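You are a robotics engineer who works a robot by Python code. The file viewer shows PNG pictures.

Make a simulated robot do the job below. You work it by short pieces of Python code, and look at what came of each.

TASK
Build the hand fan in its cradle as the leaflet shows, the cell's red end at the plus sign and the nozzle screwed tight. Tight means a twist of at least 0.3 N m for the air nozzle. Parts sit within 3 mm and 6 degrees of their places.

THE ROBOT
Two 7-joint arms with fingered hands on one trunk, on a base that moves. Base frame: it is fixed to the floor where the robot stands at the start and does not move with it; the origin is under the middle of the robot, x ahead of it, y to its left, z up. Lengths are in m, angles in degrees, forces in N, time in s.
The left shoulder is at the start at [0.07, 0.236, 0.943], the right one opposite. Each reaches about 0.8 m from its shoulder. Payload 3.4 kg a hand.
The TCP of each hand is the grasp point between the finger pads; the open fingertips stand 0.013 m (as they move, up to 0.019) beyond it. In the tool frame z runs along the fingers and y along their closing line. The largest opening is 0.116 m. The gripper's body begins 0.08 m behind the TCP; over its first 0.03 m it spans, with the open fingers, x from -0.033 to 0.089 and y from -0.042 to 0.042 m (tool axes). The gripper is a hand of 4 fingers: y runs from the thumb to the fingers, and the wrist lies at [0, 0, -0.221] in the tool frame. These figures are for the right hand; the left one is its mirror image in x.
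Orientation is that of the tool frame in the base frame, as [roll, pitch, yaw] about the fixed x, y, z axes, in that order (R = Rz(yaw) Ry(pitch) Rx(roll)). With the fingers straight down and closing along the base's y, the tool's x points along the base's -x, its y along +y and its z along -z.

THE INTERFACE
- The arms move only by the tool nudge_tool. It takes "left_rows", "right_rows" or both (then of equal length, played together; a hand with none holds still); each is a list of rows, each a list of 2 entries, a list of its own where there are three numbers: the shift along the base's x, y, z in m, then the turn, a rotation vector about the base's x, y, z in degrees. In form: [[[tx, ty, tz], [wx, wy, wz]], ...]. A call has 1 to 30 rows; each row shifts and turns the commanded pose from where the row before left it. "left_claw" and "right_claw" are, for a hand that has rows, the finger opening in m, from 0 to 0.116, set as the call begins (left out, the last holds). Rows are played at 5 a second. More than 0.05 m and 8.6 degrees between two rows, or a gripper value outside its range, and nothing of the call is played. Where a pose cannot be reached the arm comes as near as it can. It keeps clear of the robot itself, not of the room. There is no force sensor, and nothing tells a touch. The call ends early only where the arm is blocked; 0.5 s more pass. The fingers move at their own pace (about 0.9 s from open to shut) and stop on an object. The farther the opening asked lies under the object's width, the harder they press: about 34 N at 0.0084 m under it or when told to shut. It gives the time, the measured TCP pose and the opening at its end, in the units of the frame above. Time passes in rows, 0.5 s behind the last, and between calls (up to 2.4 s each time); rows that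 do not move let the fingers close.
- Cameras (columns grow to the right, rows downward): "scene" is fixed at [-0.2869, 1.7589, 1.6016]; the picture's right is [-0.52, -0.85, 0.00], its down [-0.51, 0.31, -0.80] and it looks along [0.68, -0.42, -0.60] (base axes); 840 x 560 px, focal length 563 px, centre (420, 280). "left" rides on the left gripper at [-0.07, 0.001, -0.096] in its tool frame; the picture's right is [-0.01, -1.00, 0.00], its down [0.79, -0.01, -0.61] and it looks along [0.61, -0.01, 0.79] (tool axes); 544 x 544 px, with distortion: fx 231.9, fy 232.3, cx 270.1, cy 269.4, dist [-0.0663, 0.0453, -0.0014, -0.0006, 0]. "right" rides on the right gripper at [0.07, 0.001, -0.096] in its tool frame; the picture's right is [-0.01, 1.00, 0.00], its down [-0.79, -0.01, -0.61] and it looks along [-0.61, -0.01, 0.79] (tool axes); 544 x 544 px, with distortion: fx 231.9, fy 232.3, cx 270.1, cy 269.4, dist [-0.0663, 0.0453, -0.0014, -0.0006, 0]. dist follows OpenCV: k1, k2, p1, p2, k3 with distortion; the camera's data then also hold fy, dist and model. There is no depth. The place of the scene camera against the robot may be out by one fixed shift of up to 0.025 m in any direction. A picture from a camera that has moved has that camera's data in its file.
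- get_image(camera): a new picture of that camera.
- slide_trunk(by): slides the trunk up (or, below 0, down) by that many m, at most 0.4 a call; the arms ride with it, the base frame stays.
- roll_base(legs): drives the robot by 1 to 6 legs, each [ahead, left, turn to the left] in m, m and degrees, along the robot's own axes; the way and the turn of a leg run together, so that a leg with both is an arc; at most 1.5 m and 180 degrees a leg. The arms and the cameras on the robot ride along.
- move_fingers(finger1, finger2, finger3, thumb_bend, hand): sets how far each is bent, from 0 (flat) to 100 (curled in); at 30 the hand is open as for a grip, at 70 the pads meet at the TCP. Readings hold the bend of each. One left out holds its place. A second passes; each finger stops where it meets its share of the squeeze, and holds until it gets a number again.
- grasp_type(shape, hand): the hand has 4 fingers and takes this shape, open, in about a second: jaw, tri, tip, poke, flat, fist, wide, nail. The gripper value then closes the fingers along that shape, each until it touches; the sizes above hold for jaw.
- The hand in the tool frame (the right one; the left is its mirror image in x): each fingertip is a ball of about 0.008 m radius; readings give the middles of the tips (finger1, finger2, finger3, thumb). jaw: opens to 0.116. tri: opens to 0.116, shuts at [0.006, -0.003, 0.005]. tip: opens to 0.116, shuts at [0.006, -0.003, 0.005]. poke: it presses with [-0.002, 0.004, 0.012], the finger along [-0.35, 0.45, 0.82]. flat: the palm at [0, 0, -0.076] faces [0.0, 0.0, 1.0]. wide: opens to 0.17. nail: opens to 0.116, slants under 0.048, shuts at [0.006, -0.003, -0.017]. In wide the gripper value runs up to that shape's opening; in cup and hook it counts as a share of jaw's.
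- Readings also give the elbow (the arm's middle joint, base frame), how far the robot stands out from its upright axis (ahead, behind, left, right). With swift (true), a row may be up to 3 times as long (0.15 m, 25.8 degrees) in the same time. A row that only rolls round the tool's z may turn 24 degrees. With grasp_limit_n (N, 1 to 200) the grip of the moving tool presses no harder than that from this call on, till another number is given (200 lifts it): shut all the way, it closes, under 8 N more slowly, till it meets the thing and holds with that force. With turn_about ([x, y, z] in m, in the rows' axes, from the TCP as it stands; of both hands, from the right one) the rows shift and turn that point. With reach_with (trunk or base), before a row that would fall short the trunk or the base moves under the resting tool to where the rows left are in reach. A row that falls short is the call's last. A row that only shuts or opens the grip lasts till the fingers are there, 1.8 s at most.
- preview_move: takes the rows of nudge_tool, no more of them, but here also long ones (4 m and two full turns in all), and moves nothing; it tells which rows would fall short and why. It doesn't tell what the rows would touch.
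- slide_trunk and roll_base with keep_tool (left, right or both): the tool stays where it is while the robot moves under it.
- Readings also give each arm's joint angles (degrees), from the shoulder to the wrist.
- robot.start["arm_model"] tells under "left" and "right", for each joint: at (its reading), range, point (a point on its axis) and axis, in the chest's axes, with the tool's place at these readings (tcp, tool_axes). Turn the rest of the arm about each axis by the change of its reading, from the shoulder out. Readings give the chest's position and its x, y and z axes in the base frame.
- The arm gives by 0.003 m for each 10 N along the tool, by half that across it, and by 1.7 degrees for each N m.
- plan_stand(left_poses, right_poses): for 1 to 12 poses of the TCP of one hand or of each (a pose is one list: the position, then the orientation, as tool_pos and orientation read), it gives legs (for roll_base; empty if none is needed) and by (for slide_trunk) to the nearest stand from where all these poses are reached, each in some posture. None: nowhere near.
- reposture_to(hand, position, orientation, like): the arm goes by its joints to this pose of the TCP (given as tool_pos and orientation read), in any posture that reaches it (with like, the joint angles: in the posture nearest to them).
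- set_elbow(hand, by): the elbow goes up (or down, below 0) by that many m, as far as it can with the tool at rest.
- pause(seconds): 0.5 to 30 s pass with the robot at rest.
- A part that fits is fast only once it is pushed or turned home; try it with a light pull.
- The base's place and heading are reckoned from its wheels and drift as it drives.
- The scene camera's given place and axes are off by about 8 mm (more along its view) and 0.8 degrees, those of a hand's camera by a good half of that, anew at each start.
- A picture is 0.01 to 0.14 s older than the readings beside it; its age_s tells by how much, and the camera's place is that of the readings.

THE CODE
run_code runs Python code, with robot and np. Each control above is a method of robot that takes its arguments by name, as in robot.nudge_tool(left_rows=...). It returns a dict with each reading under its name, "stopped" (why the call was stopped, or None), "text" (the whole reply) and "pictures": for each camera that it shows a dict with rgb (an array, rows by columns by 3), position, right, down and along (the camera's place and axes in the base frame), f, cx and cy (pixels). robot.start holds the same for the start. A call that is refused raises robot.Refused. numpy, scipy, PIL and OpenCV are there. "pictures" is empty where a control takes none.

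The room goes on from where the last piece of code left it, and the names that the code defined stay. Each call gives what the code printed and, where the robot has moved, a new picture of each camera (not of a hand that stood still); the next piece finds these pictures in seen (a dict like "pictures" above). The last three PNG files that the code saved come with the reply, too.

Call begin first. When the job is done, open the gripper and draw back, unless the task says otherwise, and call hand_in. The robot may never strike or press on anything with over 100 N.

Request:
begin()

```text
The code runs in /workdir/runs/start0.
time_s: 0.0
left_tool_pos: [0.2499, 0.5445, 0.9891]
left_orientation: [179.9, 0.1, -179.9]
left_gripper_width: 0.1157
left_shape: jaw
left_bend: [30.0, 30.0, 30.0, 30.0]
left_fingertips: [[-0.0181, 0.0657, 0.0047], [0.0189, 0.0664, 0.0044], [0.0192, -0.0665, 0.0052], [-0.0188, -0.0662, 0.0048]]
left_joint angles: [36.9, 134.3, -24.2, 91.4, -53.7, 107.4, -106.3]
left_elbow: [-0.0226, 0.4397, 1.1041]
right_tool_pos: [0.4744, -0.0096, 1.0585]
right_orientation: [-180.0, -0.1, -180.0]
right_gripper_width: 0.1158
right_shape: jaw
right_bend: [30.0, 30.0, 30.0, 30.0]
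right_fingertips: [[0.0188, 0.0657, 0.0058], [-0.0189, 0.0651, 0.0046], [-0.0187, -0.0668, 0.0046], [0.019, -0.066, 0.0056]]
right_joint angles: [137.6, -8.2, -115.3, 31.3, -38.6, 115.1, 130.4]
right_elbow: [0.261, -0.1732, 1.1302]
trunk travel left (down, up): [-0.45, 0.49]
robot x, y, heading: [0.0025, -0.003, 0.1]
stands out: [0.525, 0.263, 0.62, 0.294]
chest position: [0.0027, 0.0021, 0.9443]
chest axes: [[1.0, 0.0, -0.0017], [0.0, 1.0, -0.0018], [0.0017, 0.0018, 1.0]]
at 0 s; pictures: scene, right, left
```

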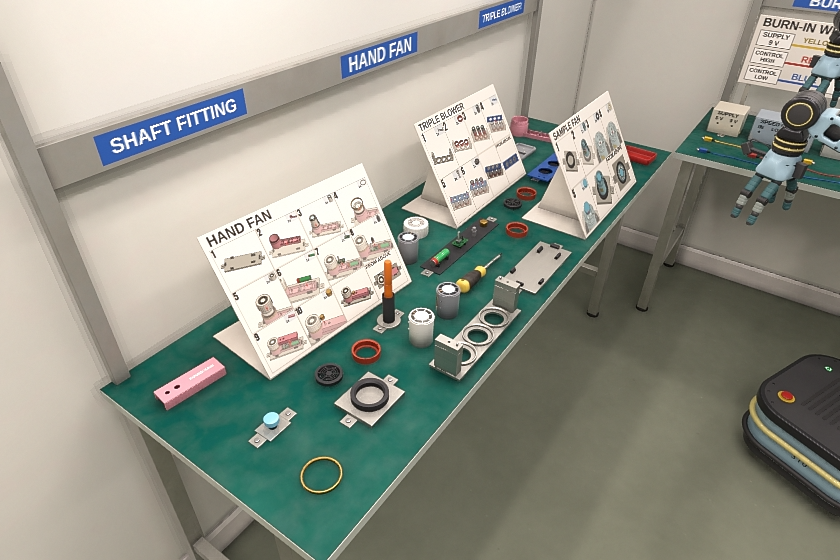

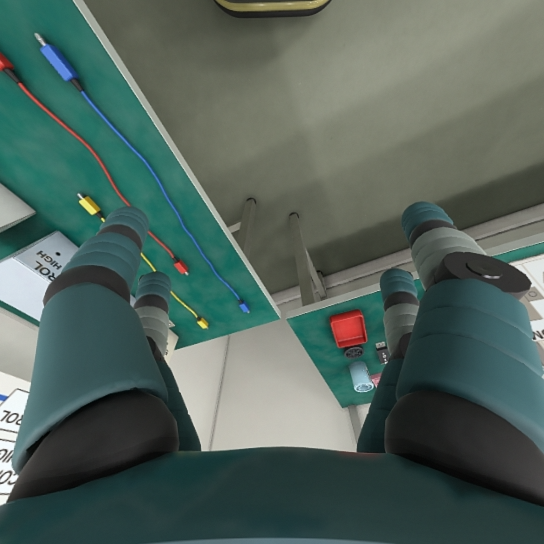

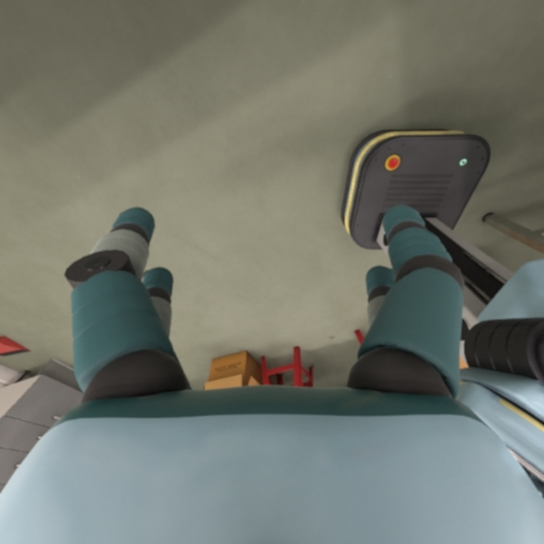

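```python
import cv2, json
from PIL import Image
S=robot.start
print(S.keys())
for k,v in S['pictures'].items():
    print(k,{a:(b if a!='rgb' else b.shape) for a,b in v.items()})
print(json.dumps(S['arm_model'],default=str)[:3000])
def crop(img,x0,y0,x1,y1,s,name):
    im=Image.fromarray(img[y0:y1,x0:x1]).resize((int((x1-x0)*s),int((y1-y0)*s)),Image.LANCZOS)
    im.save(name)
sc=S['pictures']['scene']['rgb']
crop(sc,190,150,430,390,5,'a.png')
crop(sc,390,70,680,330,4,'b.png')
crop(sc,130,240,560,520,3,'c.png')
```

```text
dict_keys(['stopped', 'text', 'time_s', 'left_tool_pos', 'left_orientation', 'left_gripper_width', 'left_shape', 'left_bend', 'left_fingertips', 'left_joint angles', 'left_elbow', 'right_tool_pos', 'right_orientation', 'right_gripper_width', 'right_shape', 'right_bend', 'right_fingertips', 'right_joint angles', 'right_elbow', 'trunk travel left (down, up)', 'robot x, y, heading', 'stands out', 'chest position', 'chest axes', 'pictures', 'arm_model'])
scene {'position': array([-0.2869,  1.7589,  1.6016]), 'right': array([-0.5235, -0.852 ,  0.    ]), 'down': array([-0.508 ,  0.3121, -0.8028]), 'along': array([ 0.684 , -0.4203, -0.5962]), 'f': 563.1, 'cx': 420.0, 'cy': 280.0, 'age_s': 0.086, 'rgb': (560, 840, 3)}
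right {'position': array([ 0.4069, -0.0091,  1.1555]), 'right': array([ 8.9e-03,  1.0e+00, -1.0e-04]), 'down': array([ 0.7951, -0.0071,  0.6064]), 'along': array([ 0.6064, -0.0055, -0.7952]), 'f': 231.9, 'cx': 270.1, 'cy': 269.4, 'fy': 232.3, 'dist': array([-0.0663,  0.0453, -0.0014, -0.0006,  0.    ]), 'model': 'radial', 'age_s': 0.106, 'rgb': (544, 544, 3)}
left {'position': array([0.3197, 0.5449, 1.0855]), 'right': array([ 0.0076, -1.    , -0.    ]), 'down': array([-0.7941, -0.006 ,  0.6078]), 'along': array([-0.6077, -0.0046, -0.7941]), 'f': 231.9, 'cx': 270.1, 'cy': 269.4, 'fy': 232.3, 'dist': array([-0.0663,  0.0453, -0.0014, -0.0006,  0.    ]), 'model': 'radial', 'age_s': 0.106, 'rgb': (544, 544, 3)}
{"left": {"at": [36.93, 134.34, -24.16, 91.41, -53.65, 107.38, -106.33], "range": [[-66.0, 170.0], [-23.0, 147.0], [-147.0, 147.0], [2.0, 144.0], [-164.0, 164.0], [-115.0, 115.0], [-172.0, 172.0]], "point": [[0.0684, 0.1675, 0.0005], [0.0684, 0.2344, 0.0006], [0.0339, 0.293, 0.0465], [-0.0207, 0.4379, 0.1626], [0.0567, 0.4846, 0.2083], [0.2455, 0.5399, 0.2707], [0.2457, 0.5401, 0.2157]], "axis": [[0.0, -1.0, -0.0018], [0.7984, -0.0011, 0.6021], [0.4208, -0.7143, -0.5593], [0.0662, 0.639, -0.7663], [-0.9148, -0.2678, -0.3023], [-0.2817, 0.9595, 0.0024], [-0.0029, -0.0034, 1.0]], "slides": [false, false, false, false, false, false, false], "tcp": [0.2462, 0.5406, 0.0492], "tool_axes": [[-1.0, -0.0005, -0.0029], [-0.0005, 1.0, 0.0034], [0.0029, 0.0034, -1.0]]}, "right": {"at": [137.57, -8.24, -115.33, 31.29, -38.56, 115.06, 130.43], "range": [[-66.0, 170.0], [-23.0, 147.0], [-147.0, 147.0], [2.0, 144.0], [-164.0, 164.0], [-115.0, 115.0], [-172.0, 172.0]], "point": [[0.0684, -0.1709, -0.0001], [0.0684, -0.2378, -0.0002], [0.1231, -0.2261, 0.0598], [0.2573, -0.1733, 0.189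], [0.3285, -0.1362, 0.2507], [0.4706, -0.0152, 0.3388], [0.4707, -0.015, 0.2838]], "axis": [[0.0, -1.0, -0.0018], [0.7392, 0.0012, -0.6734], [0.6665, 0.142, 0.7319], [-0.7095, 0.4225, 0.5641], [0.6885, 0.5863, 0.4268], [-0.6485, 0.7612, 0.0006], [0.0024, 0.0027, -1.0]], "slides": [false, false, false, false, false, false, false], "tcp": [0.4711, -0.0145, 0.1174], "tool_axes": [[-1.0, 0.0, -0.0024], [0.0, 1.0, 0.0027], [0.0024, 0.0027, -1.0]]}}
at 0 s; pictures: a.png, b.png, c.png
```

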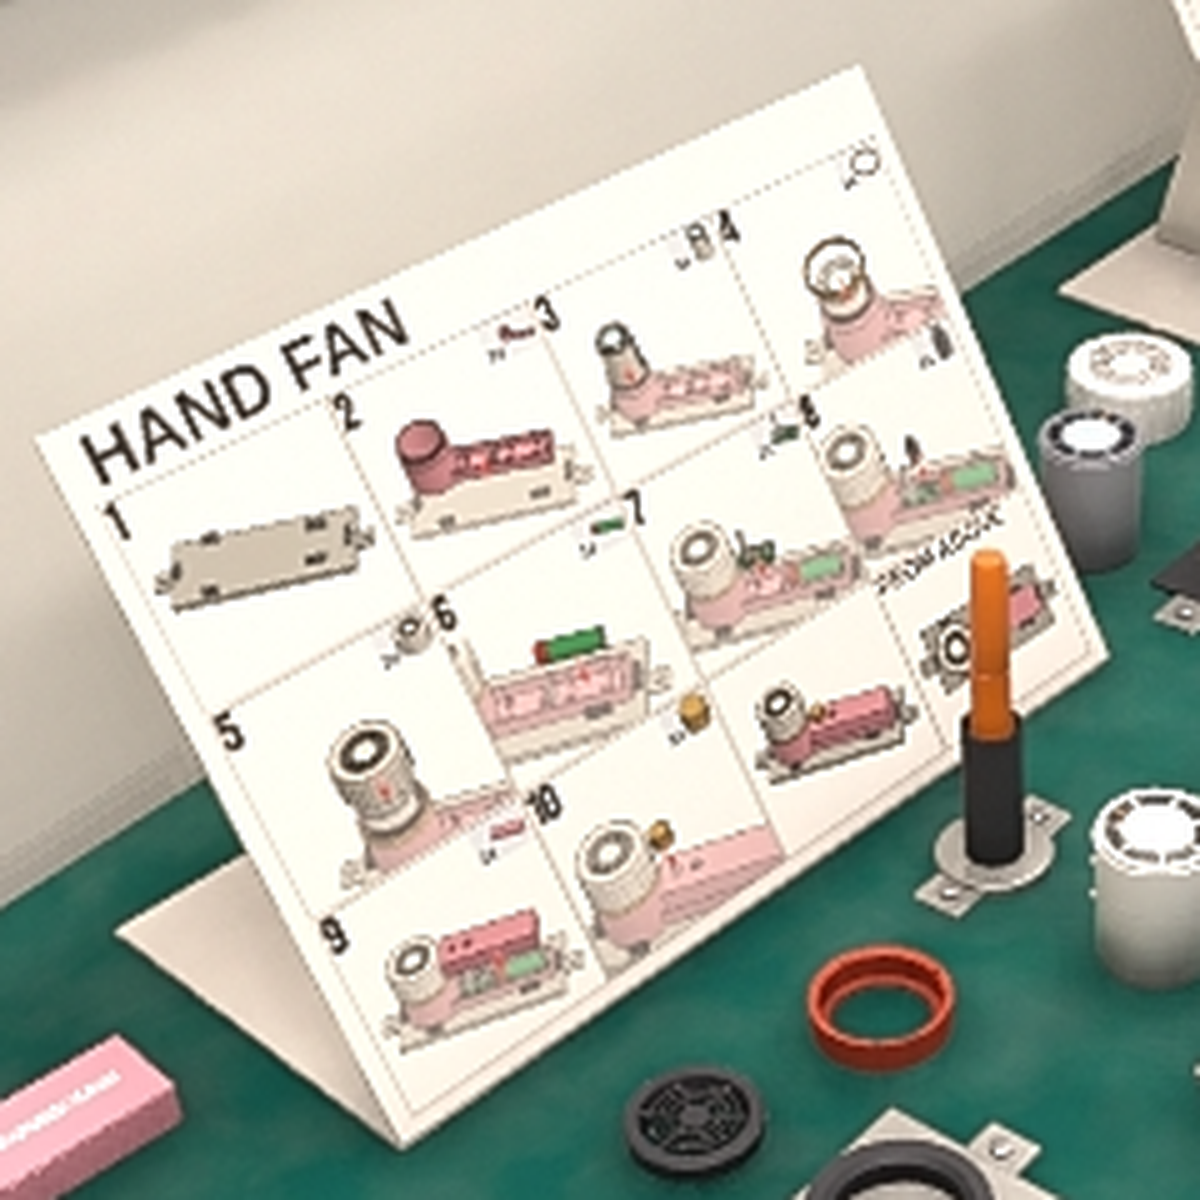

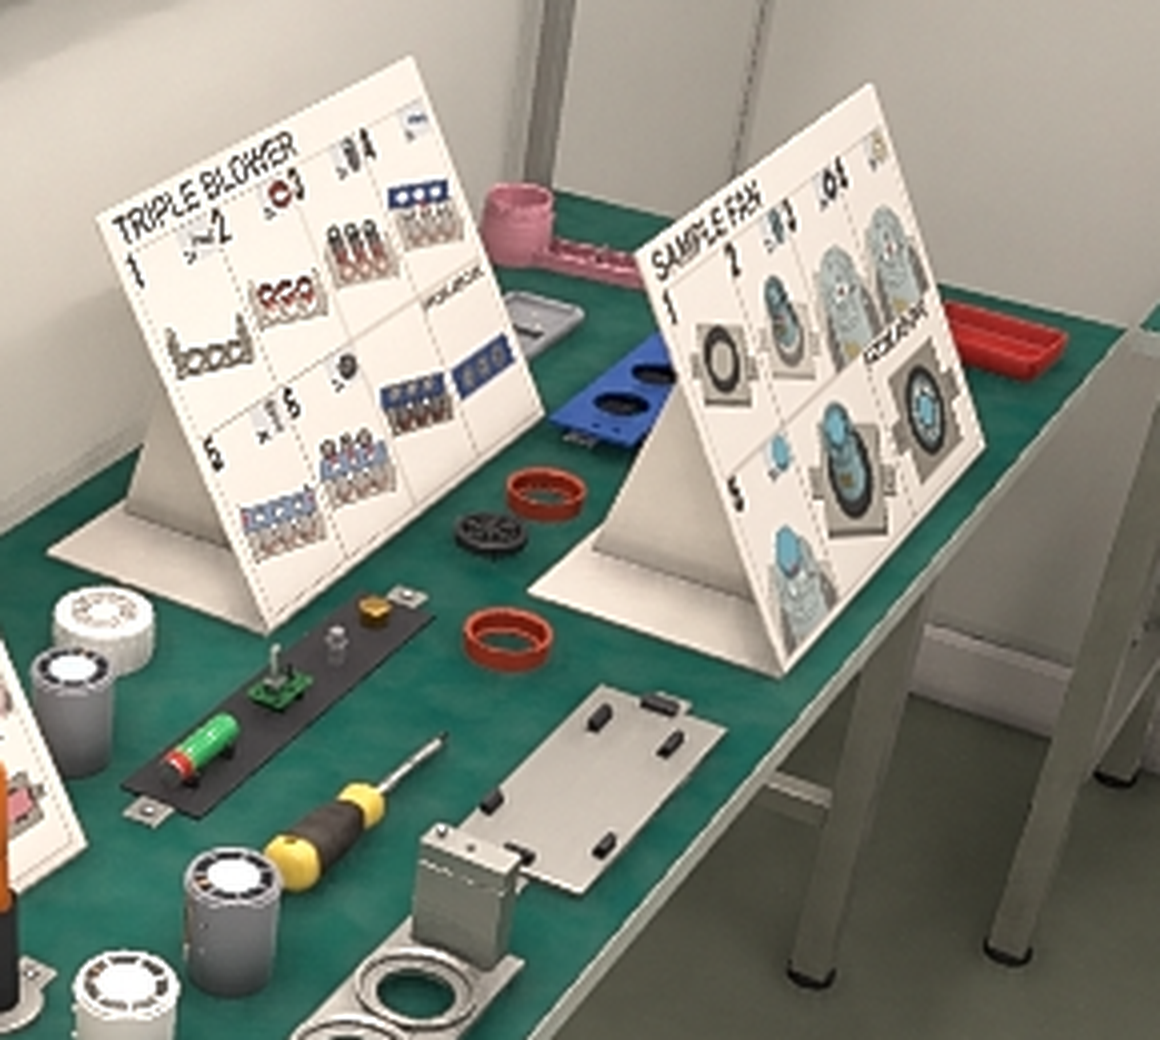

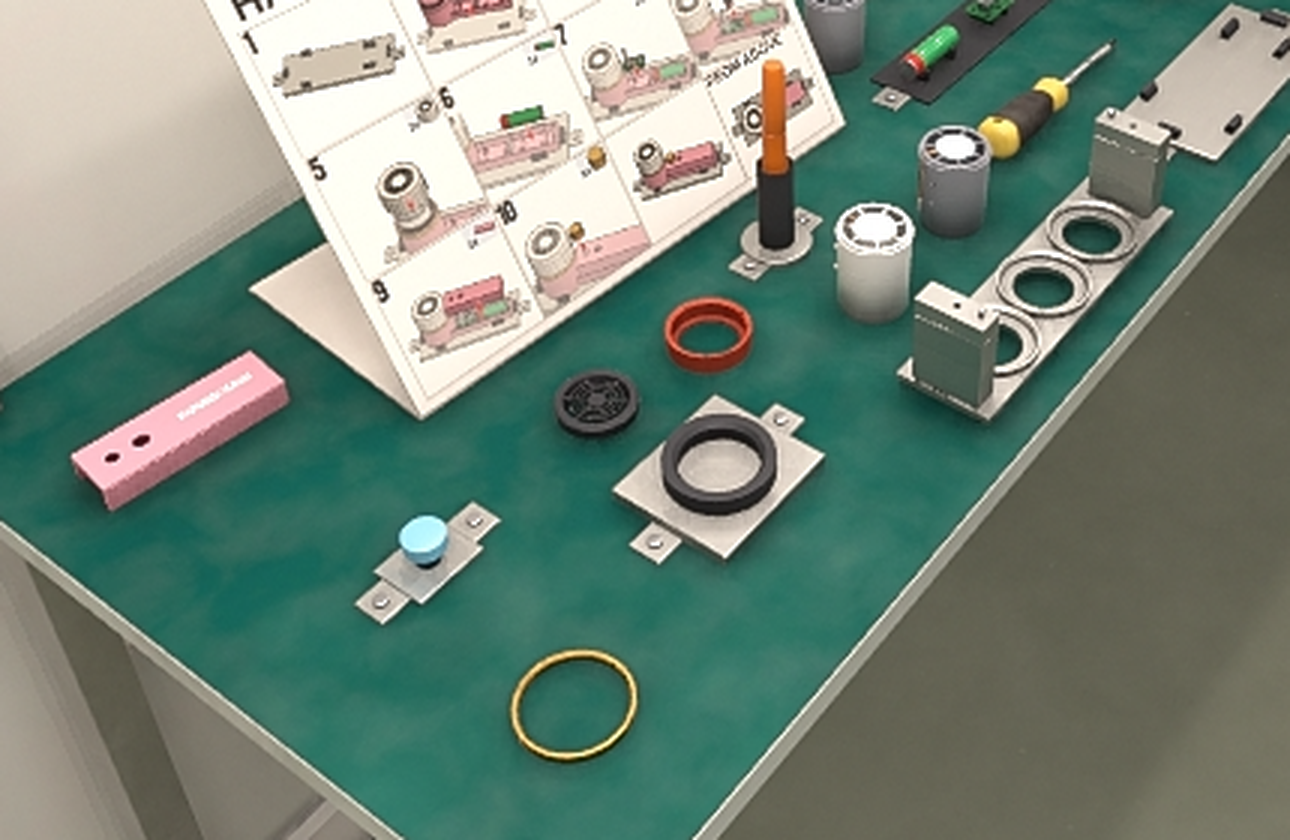

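```python
from scipy.spatial.transform import Rotation as Rot
def ray(c,u,v):
    if 'dist' in c and c.get('dist') is not None:
        K=np.array([[c['f'],0,c['cx']],[0,c.get('fy',c['f']),c['cy']],[0,0,1]])
        p=cv2.undistortPointsIter(np.array([[[u,v]]],float),K,np.array(c['dist'],float),None,None,(cv2.TERM_CRITERIA_COUNT|cv2.TERM_CRITERIA_EPS,100,1e-9))[0,0]
    else:
        p=np.array([(u-c['cx'])/c['f'],(v-c['cy'])/c['f']])
    d=p[0]*np.array(c['right'])+p[1]*np.array(c['down'])+np.array(c['along'])
    return np.array(c['position']),d/np.linalg.norm(d)
def onz(c,u,v,z):
    o,d=ray(c,u,v); return o+d*(z-o[2])/d[2]
def tri(obs):
    A=np.zeros((3,3));b=np.zeros(3);rs=[]
    for c,u,v in obs:
        o,d=ray(c,u,v);M=np.eye(3)-np.outer(d,d);A+=M;b+=M@o;rs.append((o,M))
    p=np.linalg.solve(A,b)
    return p,[float(np.linalg.norm(M@(p-o))) for o,M in rs]
def proj(c,P):
    P=np.atleast_2d(P)-np.array(c['position'])
    x=P@np.array(c['right']);y=P@np.array(c['down']);z=P@np.array(c['along'])
    x=x/z;y=y/z
    if c.get('dist') is not None:
        k1,k2,p1,p2,k3=c['dist'];r2=x*x+y*y;f=1+k1*r2+k2*r2**2+k3*r2**3
        x,y=x*f+2*p1*x*y+p2*(r2+2*x*x),y*f+p1*(r2+2*y*y)+2*p2*x*y
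    return np.stack([c['f']*x+c['cx'],c.get('fy',c['f'])*y+c['cy']],-1)
np.set_printoptions(precision=4,suppress=True)
C0=S['pictures']
print(tri([(C0['scene'],672,152),(C0['right'],287,320)]))
for z in (0.75,0.8):
  print(z)
  for n,(u,v) in dict(c1=(100,389),c2=(322,562),c3=(672,152),c4=(525,118),cradle=(538,266),ring=(321,475),cover=(190,388),body=(520,135),mat=(460,248),nozzle=(414,236),m1=(408,259),m2=(447,312),m3=(421,340),leafL=(270,379),leafR=(411,281),l2L=(457,228),l2R=(526,173),l3L=(585,239),l3R=(636,181)).items():
    print(n,onz(C0['scene'],u,v,z))
```

```text
(array([0.8378, 0.0274, 0.784 ]), [0.004570470490462852, 0.004570470490463228])
0.75
c1 [0.7138 1.8997 0.75  ]
c2 [0.1573 1.6602 0.75  ]
c3 [ 0.8765 -0.0372  0.75  ]
c4 [1.4211 0.1991 0.75  ]
cradle [0.5805 0.8624 0.75  ]
ring [0.2977 1.6007 0.75  ]
cover [0.6217 1.7448 0.75  ]
body [1.2914 0.3333 0.75  ]
mat [0.7582 0.9878 0.75  ]
nozzle [0.8773 1.0635 0.75  ]
m1 [0.787  1.1366 0.75  ]
m2 [0.5491 1.1706 0.75  ]
m3 [0.4987 1.2735 0.75  ]
leafL [0.561 1.599 0.75 ]
leafR [0.6984 1.1802 0.75  ]
l2L [0.8493 0.935  0.75  ]
l2R [1.0222 0.5304 0.75  ]
l3L [0.612  0.6619 0.75  ]
l3R [0.7845 0.258  0.75  ]
0.8
c1 [0.655  1.8915 0.8   ]
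c2 [0.1312 1.666  0.8   ]
c3 [0.8082 0.0683 0.8   ]
c4 [1.3208 0.2907 0.8   ]
cradle [0.5296 0.9151 0.8   ]
ring [0.2634 1.61   0.8   ]
cover [0.5684 1.7456 0.8   ]
body [1.1988 0.417  0.8   ]
mat [0.6968 1.033  0.8   ]
nozzle [0.8089 1.1043 0.8   ]
m1 [0.724  1.1731 0.8   ]
m2 [0.5    1.2051 0.8   ]
m3 [0.4526 1.302  0.8   ]
leafL [0.5112 1.6084 0.8   ]
leafR [0.6406 1.2142 0.8   ]
l2L [0.7826 0.9833 0.8   ]
l2R [0.9453 0.6026 0.8   ]
l3L [0.5592 0.7264 0.8   ]
l3R [0.7216 0.3462 0.8   ]
at 0 s; pictures: none, as the robot has not moved
```

```python
r=robot.slide_trunk(by=0.25)
print(r['text'])
print(r.keys())
```

```text
time_s: 3.5
left_tool_pos: [0.2501, 0.5444, 1.239]
left_orientation: [-180.0, 0.0, -179.9]
left_gripper_width: 0.1157
left_shape: jaw
left_bend: [30.0, 30.0, 30.0, 30.0]
left_fingertips: [[-0.0181, 0.0657, 0.0047], [0.0189, 0.0664, 0.0044], [0.0192, -0.0665, 0.0052], [-0.0188, -0.0662, 0.0048]]
left_joint angles: [36.8, 134.4, -24.1, 91.2, -53.5, 107.6, -106.4]
left_elbow: [-0.02, 0.4415, 1.3523]
right_tool_pos: [0.4757, -0.0104, 1.3088]
right_orientation: [-179.9, -0.1, -180.0]
right_gripper_width: 0.1158
right_shape: jaw
right_bend: [30.0, 30.0, 30.0, 30.0]
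right_fingertips: [[0.0188, 0.0657, 0.0058], [-0.0189, 0.0651, 0.0046], [-0.0187, -0.0668, 0.0046], [0.019, -0.066, 0.0056]]
right_joint angles: [137.3, -9.1, -115.6, 29.4, -38.6, 115.9, 129.8]
right_elbow: [0.2592, -0.1661, 1.381]
trunk travel left (down, up): [-0.7, 0.24]
robot x, y, heading: [0.0025, -0.003, 0.1]
stands out: [0.526, 0.263, 0.621, 0.294]
chest position: [0.0014, 0.0022, 1.1916]
chest axes: [[1.0, 0.0, -0.0018], [0.0, 1.0, -0.0021], [0.0018, 0.0021, 1.0]]
dict_keys(['stopped', 'text', 'time_s', 'left_tool_pos', 'left_orientation', 'left_gripper_width', 'left_shape', 'left_bend', 'left_fingertips', 'left_joint angles', 'left_elbow', 'right_tool_pos', 'right_orientation', 'right_gripper_width', 'right_shape', 'right_bend', 'right_fingertips', 'right_joint angles', 'right_elbow', 'trunk travel left (down, up)', 'robot x, y, heading', 'stands out', 'chest position', 'chest axes', 'pictures'])
at 4 s; pictures: scene, right, left
```

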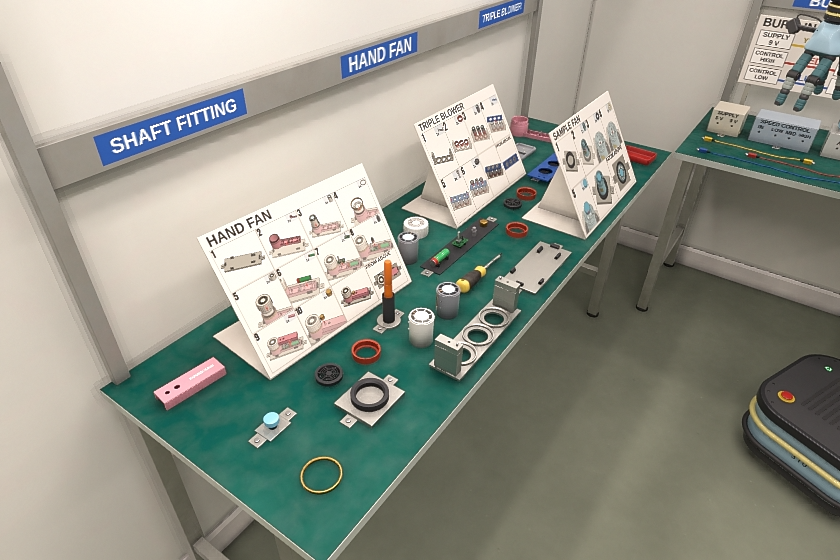

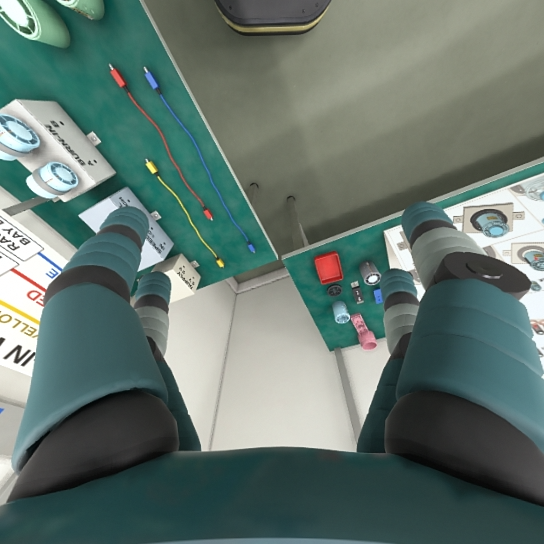

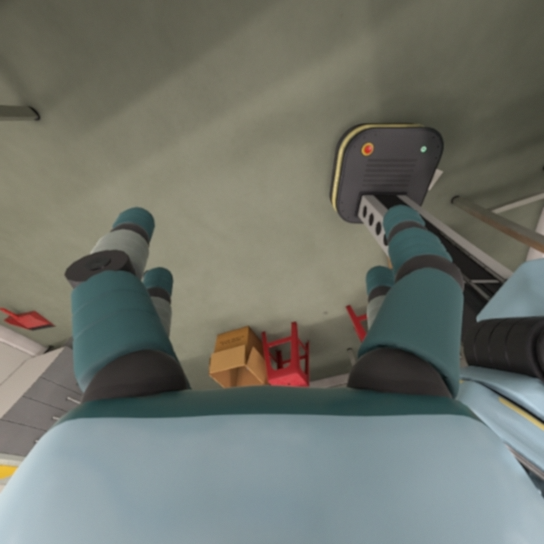

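```python
print(onz(seen['right'],272,35,0.15),onz(seen['right'],272,22,0.25))
print(onz(seen['left'],335,170,0.15),onz(seen['left'],390,125,0.15))
print(tri([(C0['right'],287,320),(seen['right'],283,258),(C0['scene'],672,152)]))
print('leaf top', tri([(C0['scene'],608,91),(seen['right'],384,229)]))
TH=np.radians(23.0)
RB=Rot.from_euler('z',TH).as_matrix()
def W(p): return RB@np.array(p,float)
def B(p): return RB.T@np.array(p,float)
LAST={'r':r}
def Rm(o): return Rot.from_euler('xyz',o,degrees=True).as_matrix()
def Eu(R): return Rot.from_matrix(R).as_euler('xyz',degrees=True).tolist()
AM=S['arm_model']
def fk(hand,q):
    m=AM[hand];R=np.eye(3);t=np.zeros(3);pts=[]
    for i in range(7):
        p=np.array(m['point'][i]);a=np.array(m['axis'][i]);a=a/np.linalg.norm(a)
        pts.append(R@p+t)
        Ri=Rot.from_rotvec(a*np.radians(q[i]-m['at'][i])).as_matrix()
        t=t+R@(p-Ri@p);R=R@Ri
    return R@np.array(m['tcp'])+t, R@np.array(m['tool_axes']).T, np.array(pts)
for h in ('left','right'):
    p,R,pts=fk(h,r[h+'_joint angles']);print(np.array(r['chest axes']).T@p+r['chest position'],r[h+'_tool_pos'],Eu(R))
    print(fk(h,[0]*7))
```

```text
[ 0.22   -0.0016  0.15  ] [ 0.2053 -0.002   0.25  ]
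[0.0273 0.2241 0.15  ] [0.2207 0.0123 0.15  ]
(array([0.8358, 0.0284, 0.7842]), [0.005733942949268932, 0.002297590823588585, 0.0035886681394004688])
leaf top (array([0.7749, 0.3262, 0.965 ]), [0.13602745801705793, 0.13602745801705762])
[0.2471 0.5428 1.2399] [0.2501, 0.5444, 1.239] [179.94494338231763, 0.04243861639720348, -179.92290830144128]
(array([ 0.0695,  0.2357, -0.7979]), array([[ 0.0001,  1.    ,  0.0016],
       [ 1.    , -0.0001,  0.0016],
       [ 0.0016,  0.0016, -1.    ]]), array([[ 0.0684,  0.1675,  0.0005],
       [ 0.0684,  0.2344,  0.0006],
       [ 0.0685,  0.2345, -0.0814],
       [ 0.0975,  0.2349, -0.2728],
       [ 0.0689,  0.2351, -0.37  ],
       [ 0.0692,  0.2354, -0.5764],
       [ 0.0693,  0.2355, -0.6314]]))
[ 0.4732 -0.0122  1.3101] [0.4757, -0.0104, 1.3088] [179.8881833852523, 0.09242396053375554, 179.93415619277272]
(array([ 0.0697, -0.2363, -0.7987]), array([[-0.    ,  1.    ,  0.0018],
       [ 1.    , -0.    ,  0.0019],
       [ 0.0019,  0.0018, -1.    ]]), array([[ 0.0684, -0.1709, -0.0001],
       [ 0.0684, -0.2378, -0.0002],
       [ 0.0685, -0.2376, -0.0823],
       [ 0.0975, -0.2372, -0.2737],
       [ 0.0689, -0.237 , -0.3709],
       [ 0.0693, -0.2367, -0.5773],
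       [ 0.0694, -0.2366, -0.6323]]))
at 4 s; pictures: none, as the robot has not moved
```

```python
from scipy.optimize import least_squares
def Rdown(cam_az,hand,tilt=0):
    # fingers down; cam_az = azimuth (deg) of the side on which the camera sits, tilt>0: fingers tip away from camera side
    a=np.radians(cam_az);c=np.array([np.cos(a),np.sin(a),0]);z=np.array([0,0,-1.])
    t=np.radians(tilt);z2=z*np.cos(t)-c*np.sin(t);c2=c*np.cos(t)+z*np.sin(t)
    x=c2 if hand=='right' else -c2
    return np.column_stack([x,np.cross(z2,x),z2])
def ik(hand,p,R,q0,w=0.01):
    rg=np.array(AM[hand]['range']);mid=rg.mean(1);half=(rg[:,1]-rg[:,0])/2
    def f(q):
        pp,RR,_=fk(hand,q)
        return np.r_[(pp-p)*10,Rot.from_matrix(RR@R.T).as_rotvec()*3,w*((q-mid)/half)**3*3]
    s=least_squares(f,np.clip(q0,rg[:,0]+1,rg[:,1]-1),bounds=(rg[:,0],rg[:,1]),max_nfev=60)
    return s.x,np.linalg.norm(s.fun[:6]),fk(hand,s.x)[2][3]
for hand,sg in (('right',-1),('left',1)):
  for az in range(0,360,45):
    q,e,el=ik(hand,np.array([0.45,sg*0.2,-0.35]),Rdown(az,hand),np.array([20,30,0,80,0,0,0.]))
    print(hand,az,q.round(),round(e,3),el)
```

```text
right 0 [ 46.  45. -58. 103.  60. -94. 139.] 0.0 [ 0.2312 -0.412  -0.1373]
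right 45 [ 56.  48. -71. 103.  67. -88.  97.] 0.002 [ 0.2426 -0.4224 -0.1061]
right 90 [ 60.  49. -77. 103.  69. -85.  53.] 0.001 [ 0.247  -0.4249 -0.0938]
right 135 [ 71.  50. -90. 103.  75. -79.  10.] 0.0 [ 0.2572 -0.4273 -0.0643]
right 180 [ 71.  50. -90. 103.  75. -79. -35.] 0.0 [ 0.2572 -0.4273 -0.0643]
right 225 [ 71.  50. -90. 103.  75. -79. -80.] 0.0 [ 0.2574 -0.4272 -0.0636]
right 270 [  76.   49.  -95.  103. -103.   77.   56.] 0.0 [ 0.2613 -0.4268 -0.052 ]
right 315 [  17.  -23.   10.  103.  -27. -115.  119.] 0.002 [ 0.1712 -0.1358 -0.234 ]
left 0 [ 50.  47. -64. 103.  63. -91. 140.] 0.001 [ 0.2347  0.4159 -0.1219]
left 45 [  17.  -23.   10.  103.  -27. -115.  119.] 0.002 [ 0.1715  0.1342 -0.2338]
left 90 [  75.   50.  -95.  103. -103.   76.   55.] 0.0 [ 0.2595  0.4252 -0.0512]
left 135 [ 71.  50. -90. 103.  75. -79. -80.] 0.0 [ 0.2557  0.4255 -0.0627]
left 180 [ 71.  50. -90. 103.  75. -79. -35.] 0.0 [ 0.2555  0.4254 -0.0634]
left 225 [ 71.  50. -90. 103.  75. -79.  10.] 0.0 [ 0.2555  0.4254 -0.0634]
left 270 [ 67.  50. -84. 103.  73. -81.  54.] 0.0 [ 0.2516  0.4251 -0.0749]
left 315 [ 61.  49. -77. 103.  70. -85.  98.] 0.0 [ 0.2461  0.4234 -0.0905]
at 4 s; pictures: none, as the robot has not moved
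```

```python
def keep(r):
    LAST['r']=r
    if r.get('stopped'): print('STOPPED:',r['stopped'])
    return r
def base():
    x,y,h=LAST['r']['robot x, y, heading'];return np.array([x,y,0.]),h
def drive_to(u,v,head=23.0,**kw):
    p,h=base();d=W([u,v,0])-p;dh=head-h
    # straight leg in robot axes, then turn
    Rr=Rot.from_euler('z',h,degrees=True).as_matrix();l=Rr.T@d
    legs=[]
    if np.linalg.norm(l)>0.003: legs.append([float(l[0]),float(l[1]),0.])
    if abs(dh)>0.7: legs.append([0.,0.,float(dh)])
    r=keep(robot.roll_base(legs=legs,**kw));p,h=base();print('base',B(p),h);return r
r=drive_to(0.25,0.65)
print(r['text'])
```

```text
base [0.2524 0.6373 0.    ] 21.8
time_s: 9.3
left_tool_pos: [0.0116, 1.2851, 1.2409]
left_orientation: [-180.0, -0.1, -158.2]
left_gripper_width: 0.1157
left_shape: jaw
left_bend: [30.0, 30.0, 30.0, 30.0]
left_fingertips: [[-0.0181, 0.0657, 0.0047], [0.0189, 0.0664, 0.0044], [0.0192, -0.0665, 0.0052], [-0.0188, -0.0662, 0.0048]]
left_joint angles: [36.6, 134.4, -23.8, 91.1, -53.5, 107.6, -106.4]
left_elbow: [-0.1969, 1.088, 1.3549]
right_tool_pos: [0.4283, 0.8536, 1.3087]
right_orientation: [-179.9, -0.2, -158.2]
right_gripper_width: 0.1158
right_shape: jaw
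right_bend: [30.0, 30.0, 30.0, 30.0]
right_fingertips: [[0.0188, 0.0657, 0.0058], [-0.0189, 0.0651, 0.0046], [-0.0187, -0.0668, 0.0046], [0.019, -0.066, 0.0056]]
right_joint angles: [137.4, -8.8, -115.6, 29.9, -38.5, 115.7, 129.9]
right_elbow: [0.2855, 0.6301, 1.3812]
trunk travel left (down, up): [-0.698, 0.242]
robot x, y, heading: [-0.0167, 0.6853, 21.8]
stands out: [0.527, 0.263, 0.62, 0.295]
chest position: [-0.0153, 0.6879, 1.1926]
chest axes: [[0.9284, 0.3717, -0.0021], [-0.3717, 0.9284, -0.0012], [0.0015, 0.0019, 1.0]]
at 9 s; pictures: scene, right, left
```

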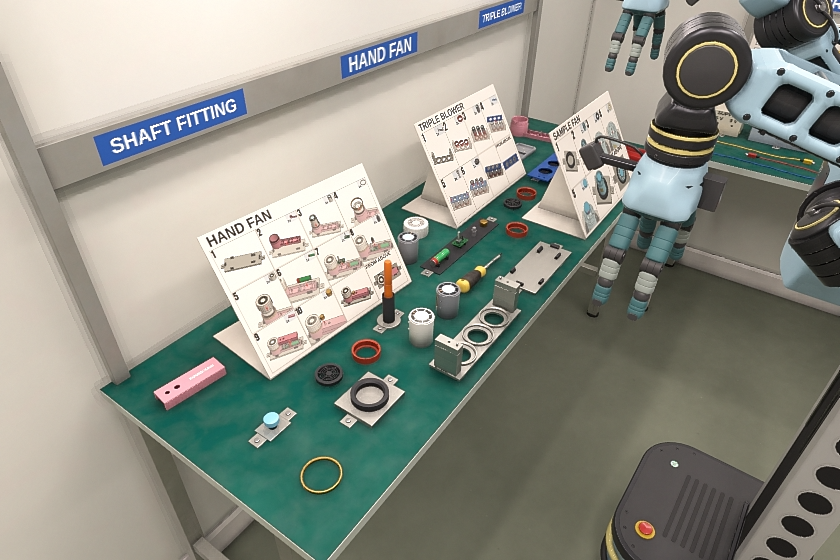

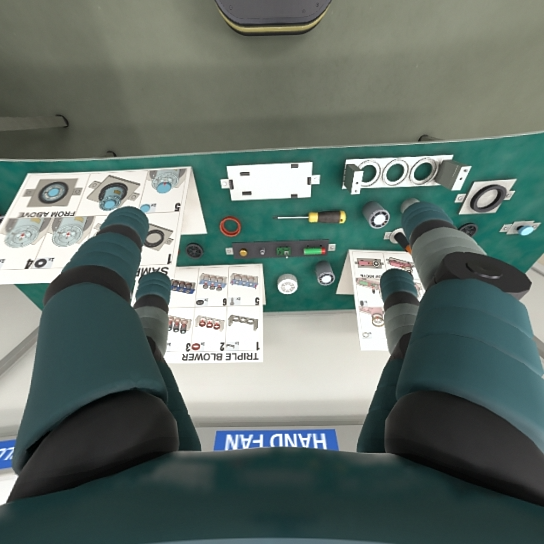

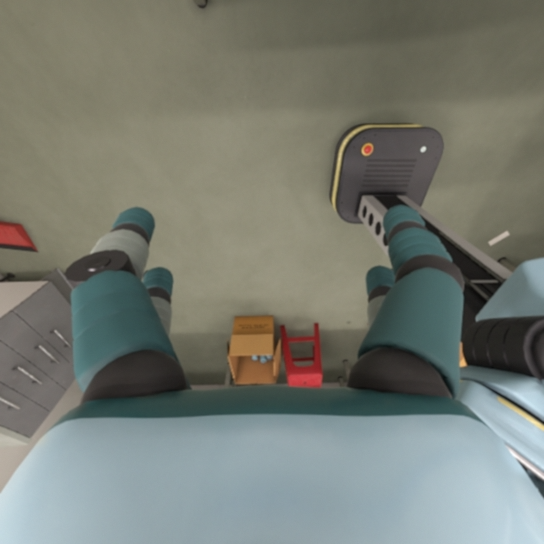

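```python
def chest():
    r=LAST['r'];return np.array(r['chest position']),np.array(r['chest axes']).T
def pose(h):
    r=LAST['r'];return np.array(r[h+'_tool_pos']),Rm(r[h+'_orientation'])
cp,cR=chest()
for hand,sg in (('left',1),('right',-1)):
    p=np.array([0.40,sg*0.25,-0.12]);R=Rdown(180,hand)
    q,e,el=ik(hand,p,R,np.array([71,50,-90,103,75,-79,-35.]));print(q.round(),e,el)
    try:
        r=keep(robot.reposture_to(hand=hand,position=(cp+cR@p).tolist(),orientation=Eu(cR@R),like=q.tolist()))
        print(r[hand+'_joint angles'],r[hand+'_tool_pos'],r[hand+'_elbow'])
    except robot.Refused as ex: print('ref',ex)
```

```text
[113.  66. -97. 118. 105. -98. -37.] 0.00021042942702097098 [0.197  0.4719 0.052 ]
[109.5, 65.6, -92.3, 118.3, 104.5, -99.6, -36.4] [0.2635, 1.0681, 1.0707] [-0.0071, 1.2021, 1.2355]
[113.  65. -97. 118. 105. -98. -37.] 0.0002095736902247071 [ 0.1992 -0.474   0.0522]
[111.6, 65.6, -94.7, 118.1, 105.0, -98.8, -36.8] [0.4502, 0.6037, 1.0718] [0.3432, 0.3237, 1.24]
at 18 s; pictures: scene, right, left
```

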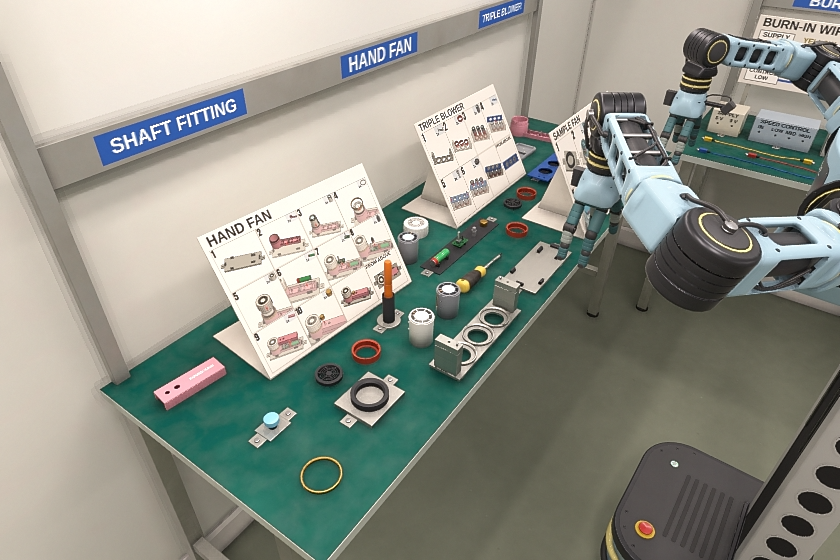

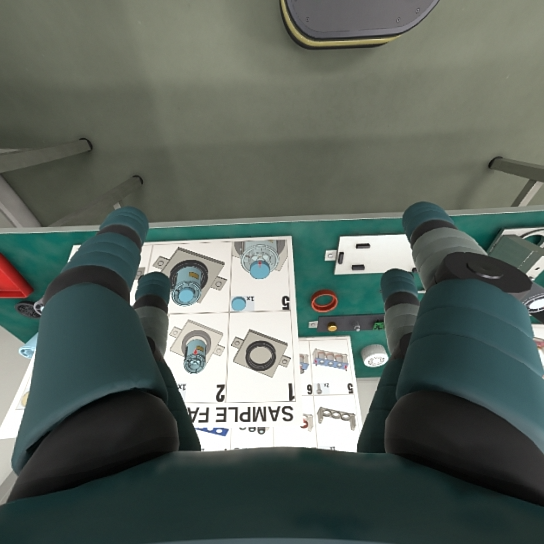

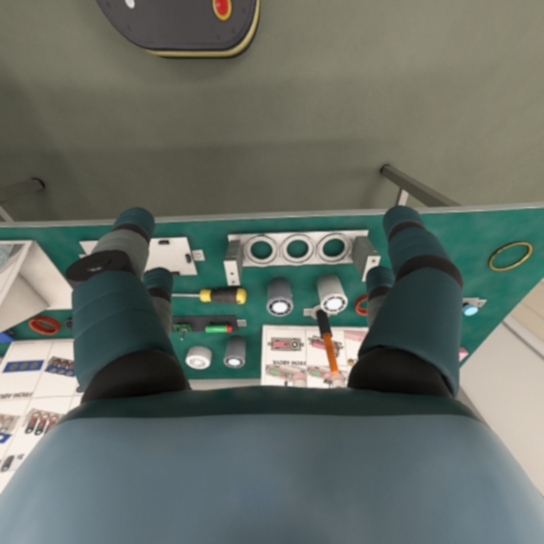

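```python
def rows_to(p0,R0,p1,R1,step=0.03,rstep=7.0,nmin=1):
    d=p1-p0;w=Rot.from_matrix(R1@R0.T).as_rotvec(degrees=True)
    n=int(max(nmin,np.ceil(np.linalg.norm(d)/step),np.ceil(np.linalg.norm(w)/rstep)))
    return [[(d/n).tolist(),(w/n).tolist()] for _ in range(n)]
Z=[[0,0,0],[0,0,0]]
def play(hand,rows,claw=None,**kw):
    r=None
    for i in range(0,len(rows),30):
        a={hand+'_rows':rows[i:i+30]}
        if claw is not None and i==0: a[hand+'_claw']=float(claw)
        r=keep(robot.nudge_tool(**a,**kw))
        if r.get('stopped'): break
    return r
def bpose(h):
    p,R=pose(h);return B(p),RB.T@R
def camaz(h):
    p,R=bpose(h);c=R[:,0]*(1 if h=='right' else -1);return np.degrees(np.arctan2(c[1],c[0]))%360
def st(h):
    p,R=bpose(h);r=LAST['r']
    print(h,'B',p,'az %.1f'%camaz(h),'z',R[:,2].round(3),'w',r[h+'_gripper_width'],'q',r[h+'_joint angles'],'t',r['time_s'])
def go(hand,p=None,R=None,step=0.03,rstep=7.0,claw=None,fix=0,quiet=False,**kw):
    p0,R0=pose(hand)
    p1=p0 if p is None else W(p);R1=R0 if R is None else RB@R
    r=play(hand,rows_to(p0,R0,p1,R1,step,rstep),claw,**kw)
    for k in range(fix):
        if r.get('stopped'): break
        p0,R0=pose(hand)
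        if np.linalg.norm(p0-p1)<0.0005 and Rot.from_matrix(R1@R0.T).magnitude()<np.radians(0.3): break
        r=play(hand,rows_to(p0,R0,p1,R1,step,rstep))
    if not quiet: st(hand)
    return r
PICS={}
def bcam(c):
    c=dict(c)
    for k in ('position','right','down','along'): c[k]=B(c[k])
    return c
def snap(cam,name=None):
    r=robot.get_image(camera=cam);c=bcam(r['pictures'][cam])
    if cam!='scene': c['tp'],c['tR']=bpose(cam)
    c['cam']=cam
    if name: PICS[name]=c
    return c
def show(c,name,box=None,s=2,rot=False):
    img=c['rgb']
    if box is not None: img=img[box[1]:box[3],box[0]:box[2]]
    im=Image.fromarray(img).resize((int(img.shape[1]*s),int(img.shape[0]*s)),Image.LANCZOS)
    if rot: im=im.rotate(180)
    im.save(name)
for h in ('left','right'):
    p,R=bpose(h);go(h,p+[0,0,0.07])
drive_to(0.36,1.15)
st('left');st('right')
```

```text
left B [0.6604 0.882  1.1425] az 178.6 z [-0.002 -0.002 -1.   ] w 0.1158 q [114.6, 61.6, -86.4, 111.4, 111.0, -108.7, -36.5] t 20.2
right B [0.648  0.3827 1.141 ] az 178.9 z [-0.002  0.004 -1.   ] w 0.1159 q [116.7, 61.9, -88.6, 111.8, 111.7, -107.8, -36.4] t 21.2
base [0.3543 1.1427 0.    ] 24.0
left B [0.7531 1.3996 1.142 ] az 180.8 z [-0.002 -0.002 -1.   ] w 0.1158 q [114.6, 61.8, -86.4, 111.5, 111.0, -108.7, -36.5] t 24.6
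right B [0.7605 0.9004 1.1415] az 180.9 z [-0.003 -0.004 -1.   ] w 0.1159 q [116.7, 61.7, -88.7, 111.8, 111.7, -107.9, -36.4] t 24.6
at 25 s; pictures: scene, right, left
```

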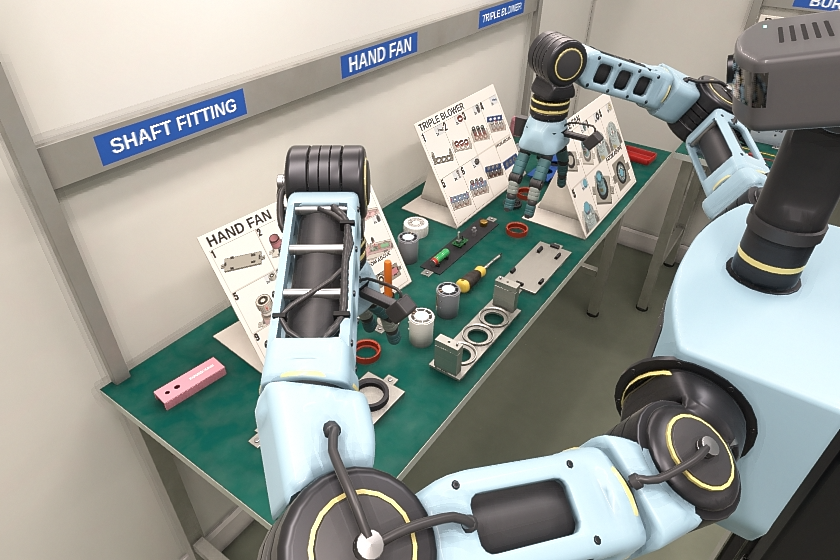

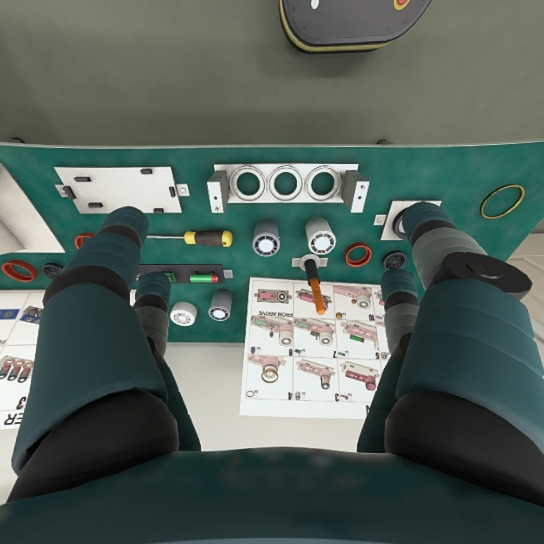

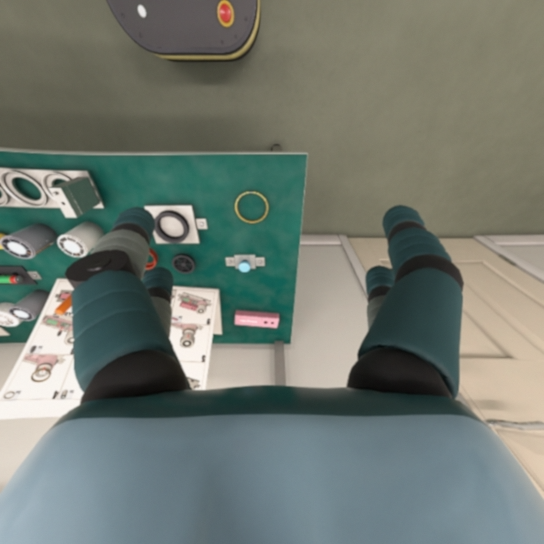

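```python
cR1=snap('right','r1');cL1=snap('left','l1');SC=bcam(C0['scene'])
show(cR1,'a.png',(120,140,440,430),4)
for n,a,b in [('topR',(361,164),(240,415)),('botR',(411,281),(251,277)),('tool',(388,261),(321,313)),('m2',(447,288),(266,243)),('m3',(421,315),(321,243)),('ring',(321,475),(502,202)),('nozzle',(416,222),(183,317)),('m1',(408,237),(219,315))]:
    print(n,tri([(SC,*a),(cR1,*b)]))
print('ring',tri([(cL1,251,208),(cR1,502,202)]))
print('m2',tri([(cL1,14,247),(cR1,266,243)]))
print('topL',tri([(cL1,190,392),(SC,197,237)]))
print('botL',tri([(cL1,219,289),(SC,270,379)]))
```

```text
topR (array([1.2239, 0.8384, 1.0459]), [0.0009859316816536114, 0.0009859316816534418])
botR (array([1.0726, 0.8505, 0.7811]), [0.0051346612910047685, 0.005134661291004979])
tool (array([1.0249, 0.9957, 0.9425]), [0.0032610216059688756, 0.0032610216059687064])
m2 (array([0.9399, 0.8909, 0.8414]), [0.008736934874402625, 0.008736934874403064])
m3 (array([0.9349, 1.0003, 0.8431]), [0.006431912954690069, 0.006431912954690161])
ring (array([0.8699, 1.3737, 0.7862]), [0.008212002244611155, 0.008212002244610902])
nozzle (array([1.2015, 0.6523, 0.8057]), [0.005153101300945605, 0.005153101300945789])
m1 (array([1.1431, 0.7701, 0.843 ]), [0.0015851486702874958, 0.0015851486702874737])
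ring (array([0.8635, 1.3628, 0.7941]), [0.004916344997560454, 0.004916344997560423])
m2 (array([0.9351, 0.8905, 0.8433]), [0.0056356476941191724, 0.0056356476941190475])
topL (array([1.4908, 1.1343, 0.8873]), [0.015292174561958196, 0.015292174561958336])
botL (array([1.1196, 1.2654, 0.7676]), [0.005167870995727597, 0.00516787099572721])
at 25 s; pictures: a.png
```

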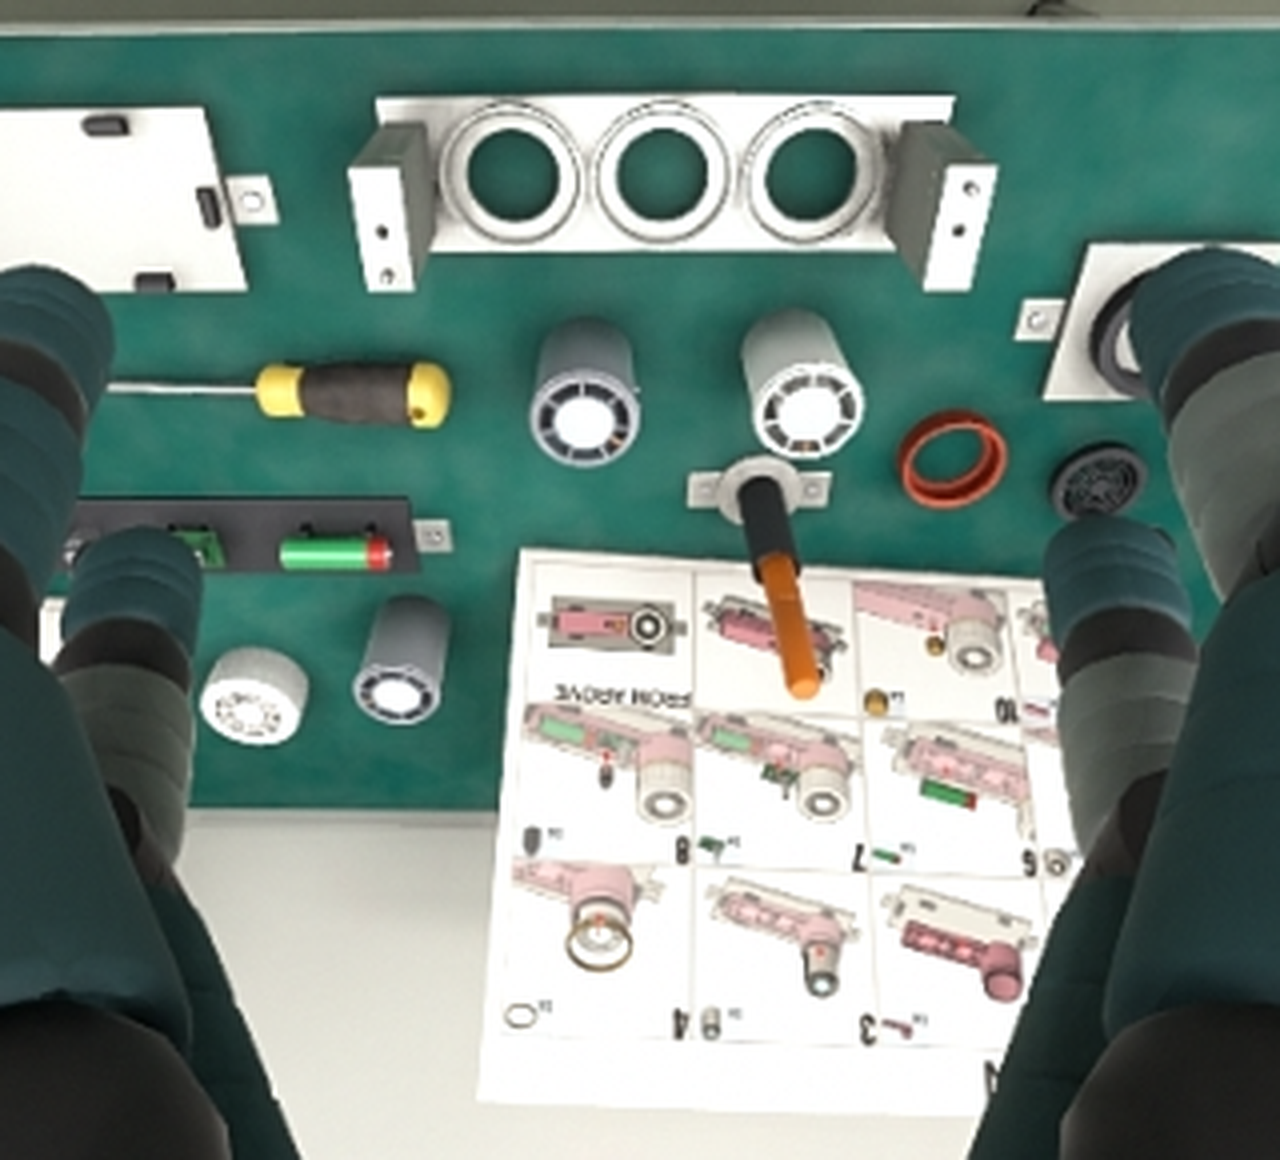

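```python
drive_to(0.52,1.25)
print(LAST['r']['stands out'])
def Rd(az,hand='right',tilt=0): return Rdown(az,hand,tilt)
go('right',[1.06,0.95,1.08],Rd(185,tilt=18))
c=snap('right','lf0');show(c,'a.png',(90,100,450,460),3,True)
```

```text
base [0.5218 1.2465 0.    ] 23.0
[0.453, 0.263, 0.53, 0.528]
right B [1.0588 0.9503 1.0802] az 184.9 z [ 0.303  0.029 -0.953] w 0.1159 q [106.1, 62.5, -92.5, 100.3, 89.8, -85.4, -56.9] t 29.1
at 29 s; pictures: scene, right, left, a.png
```

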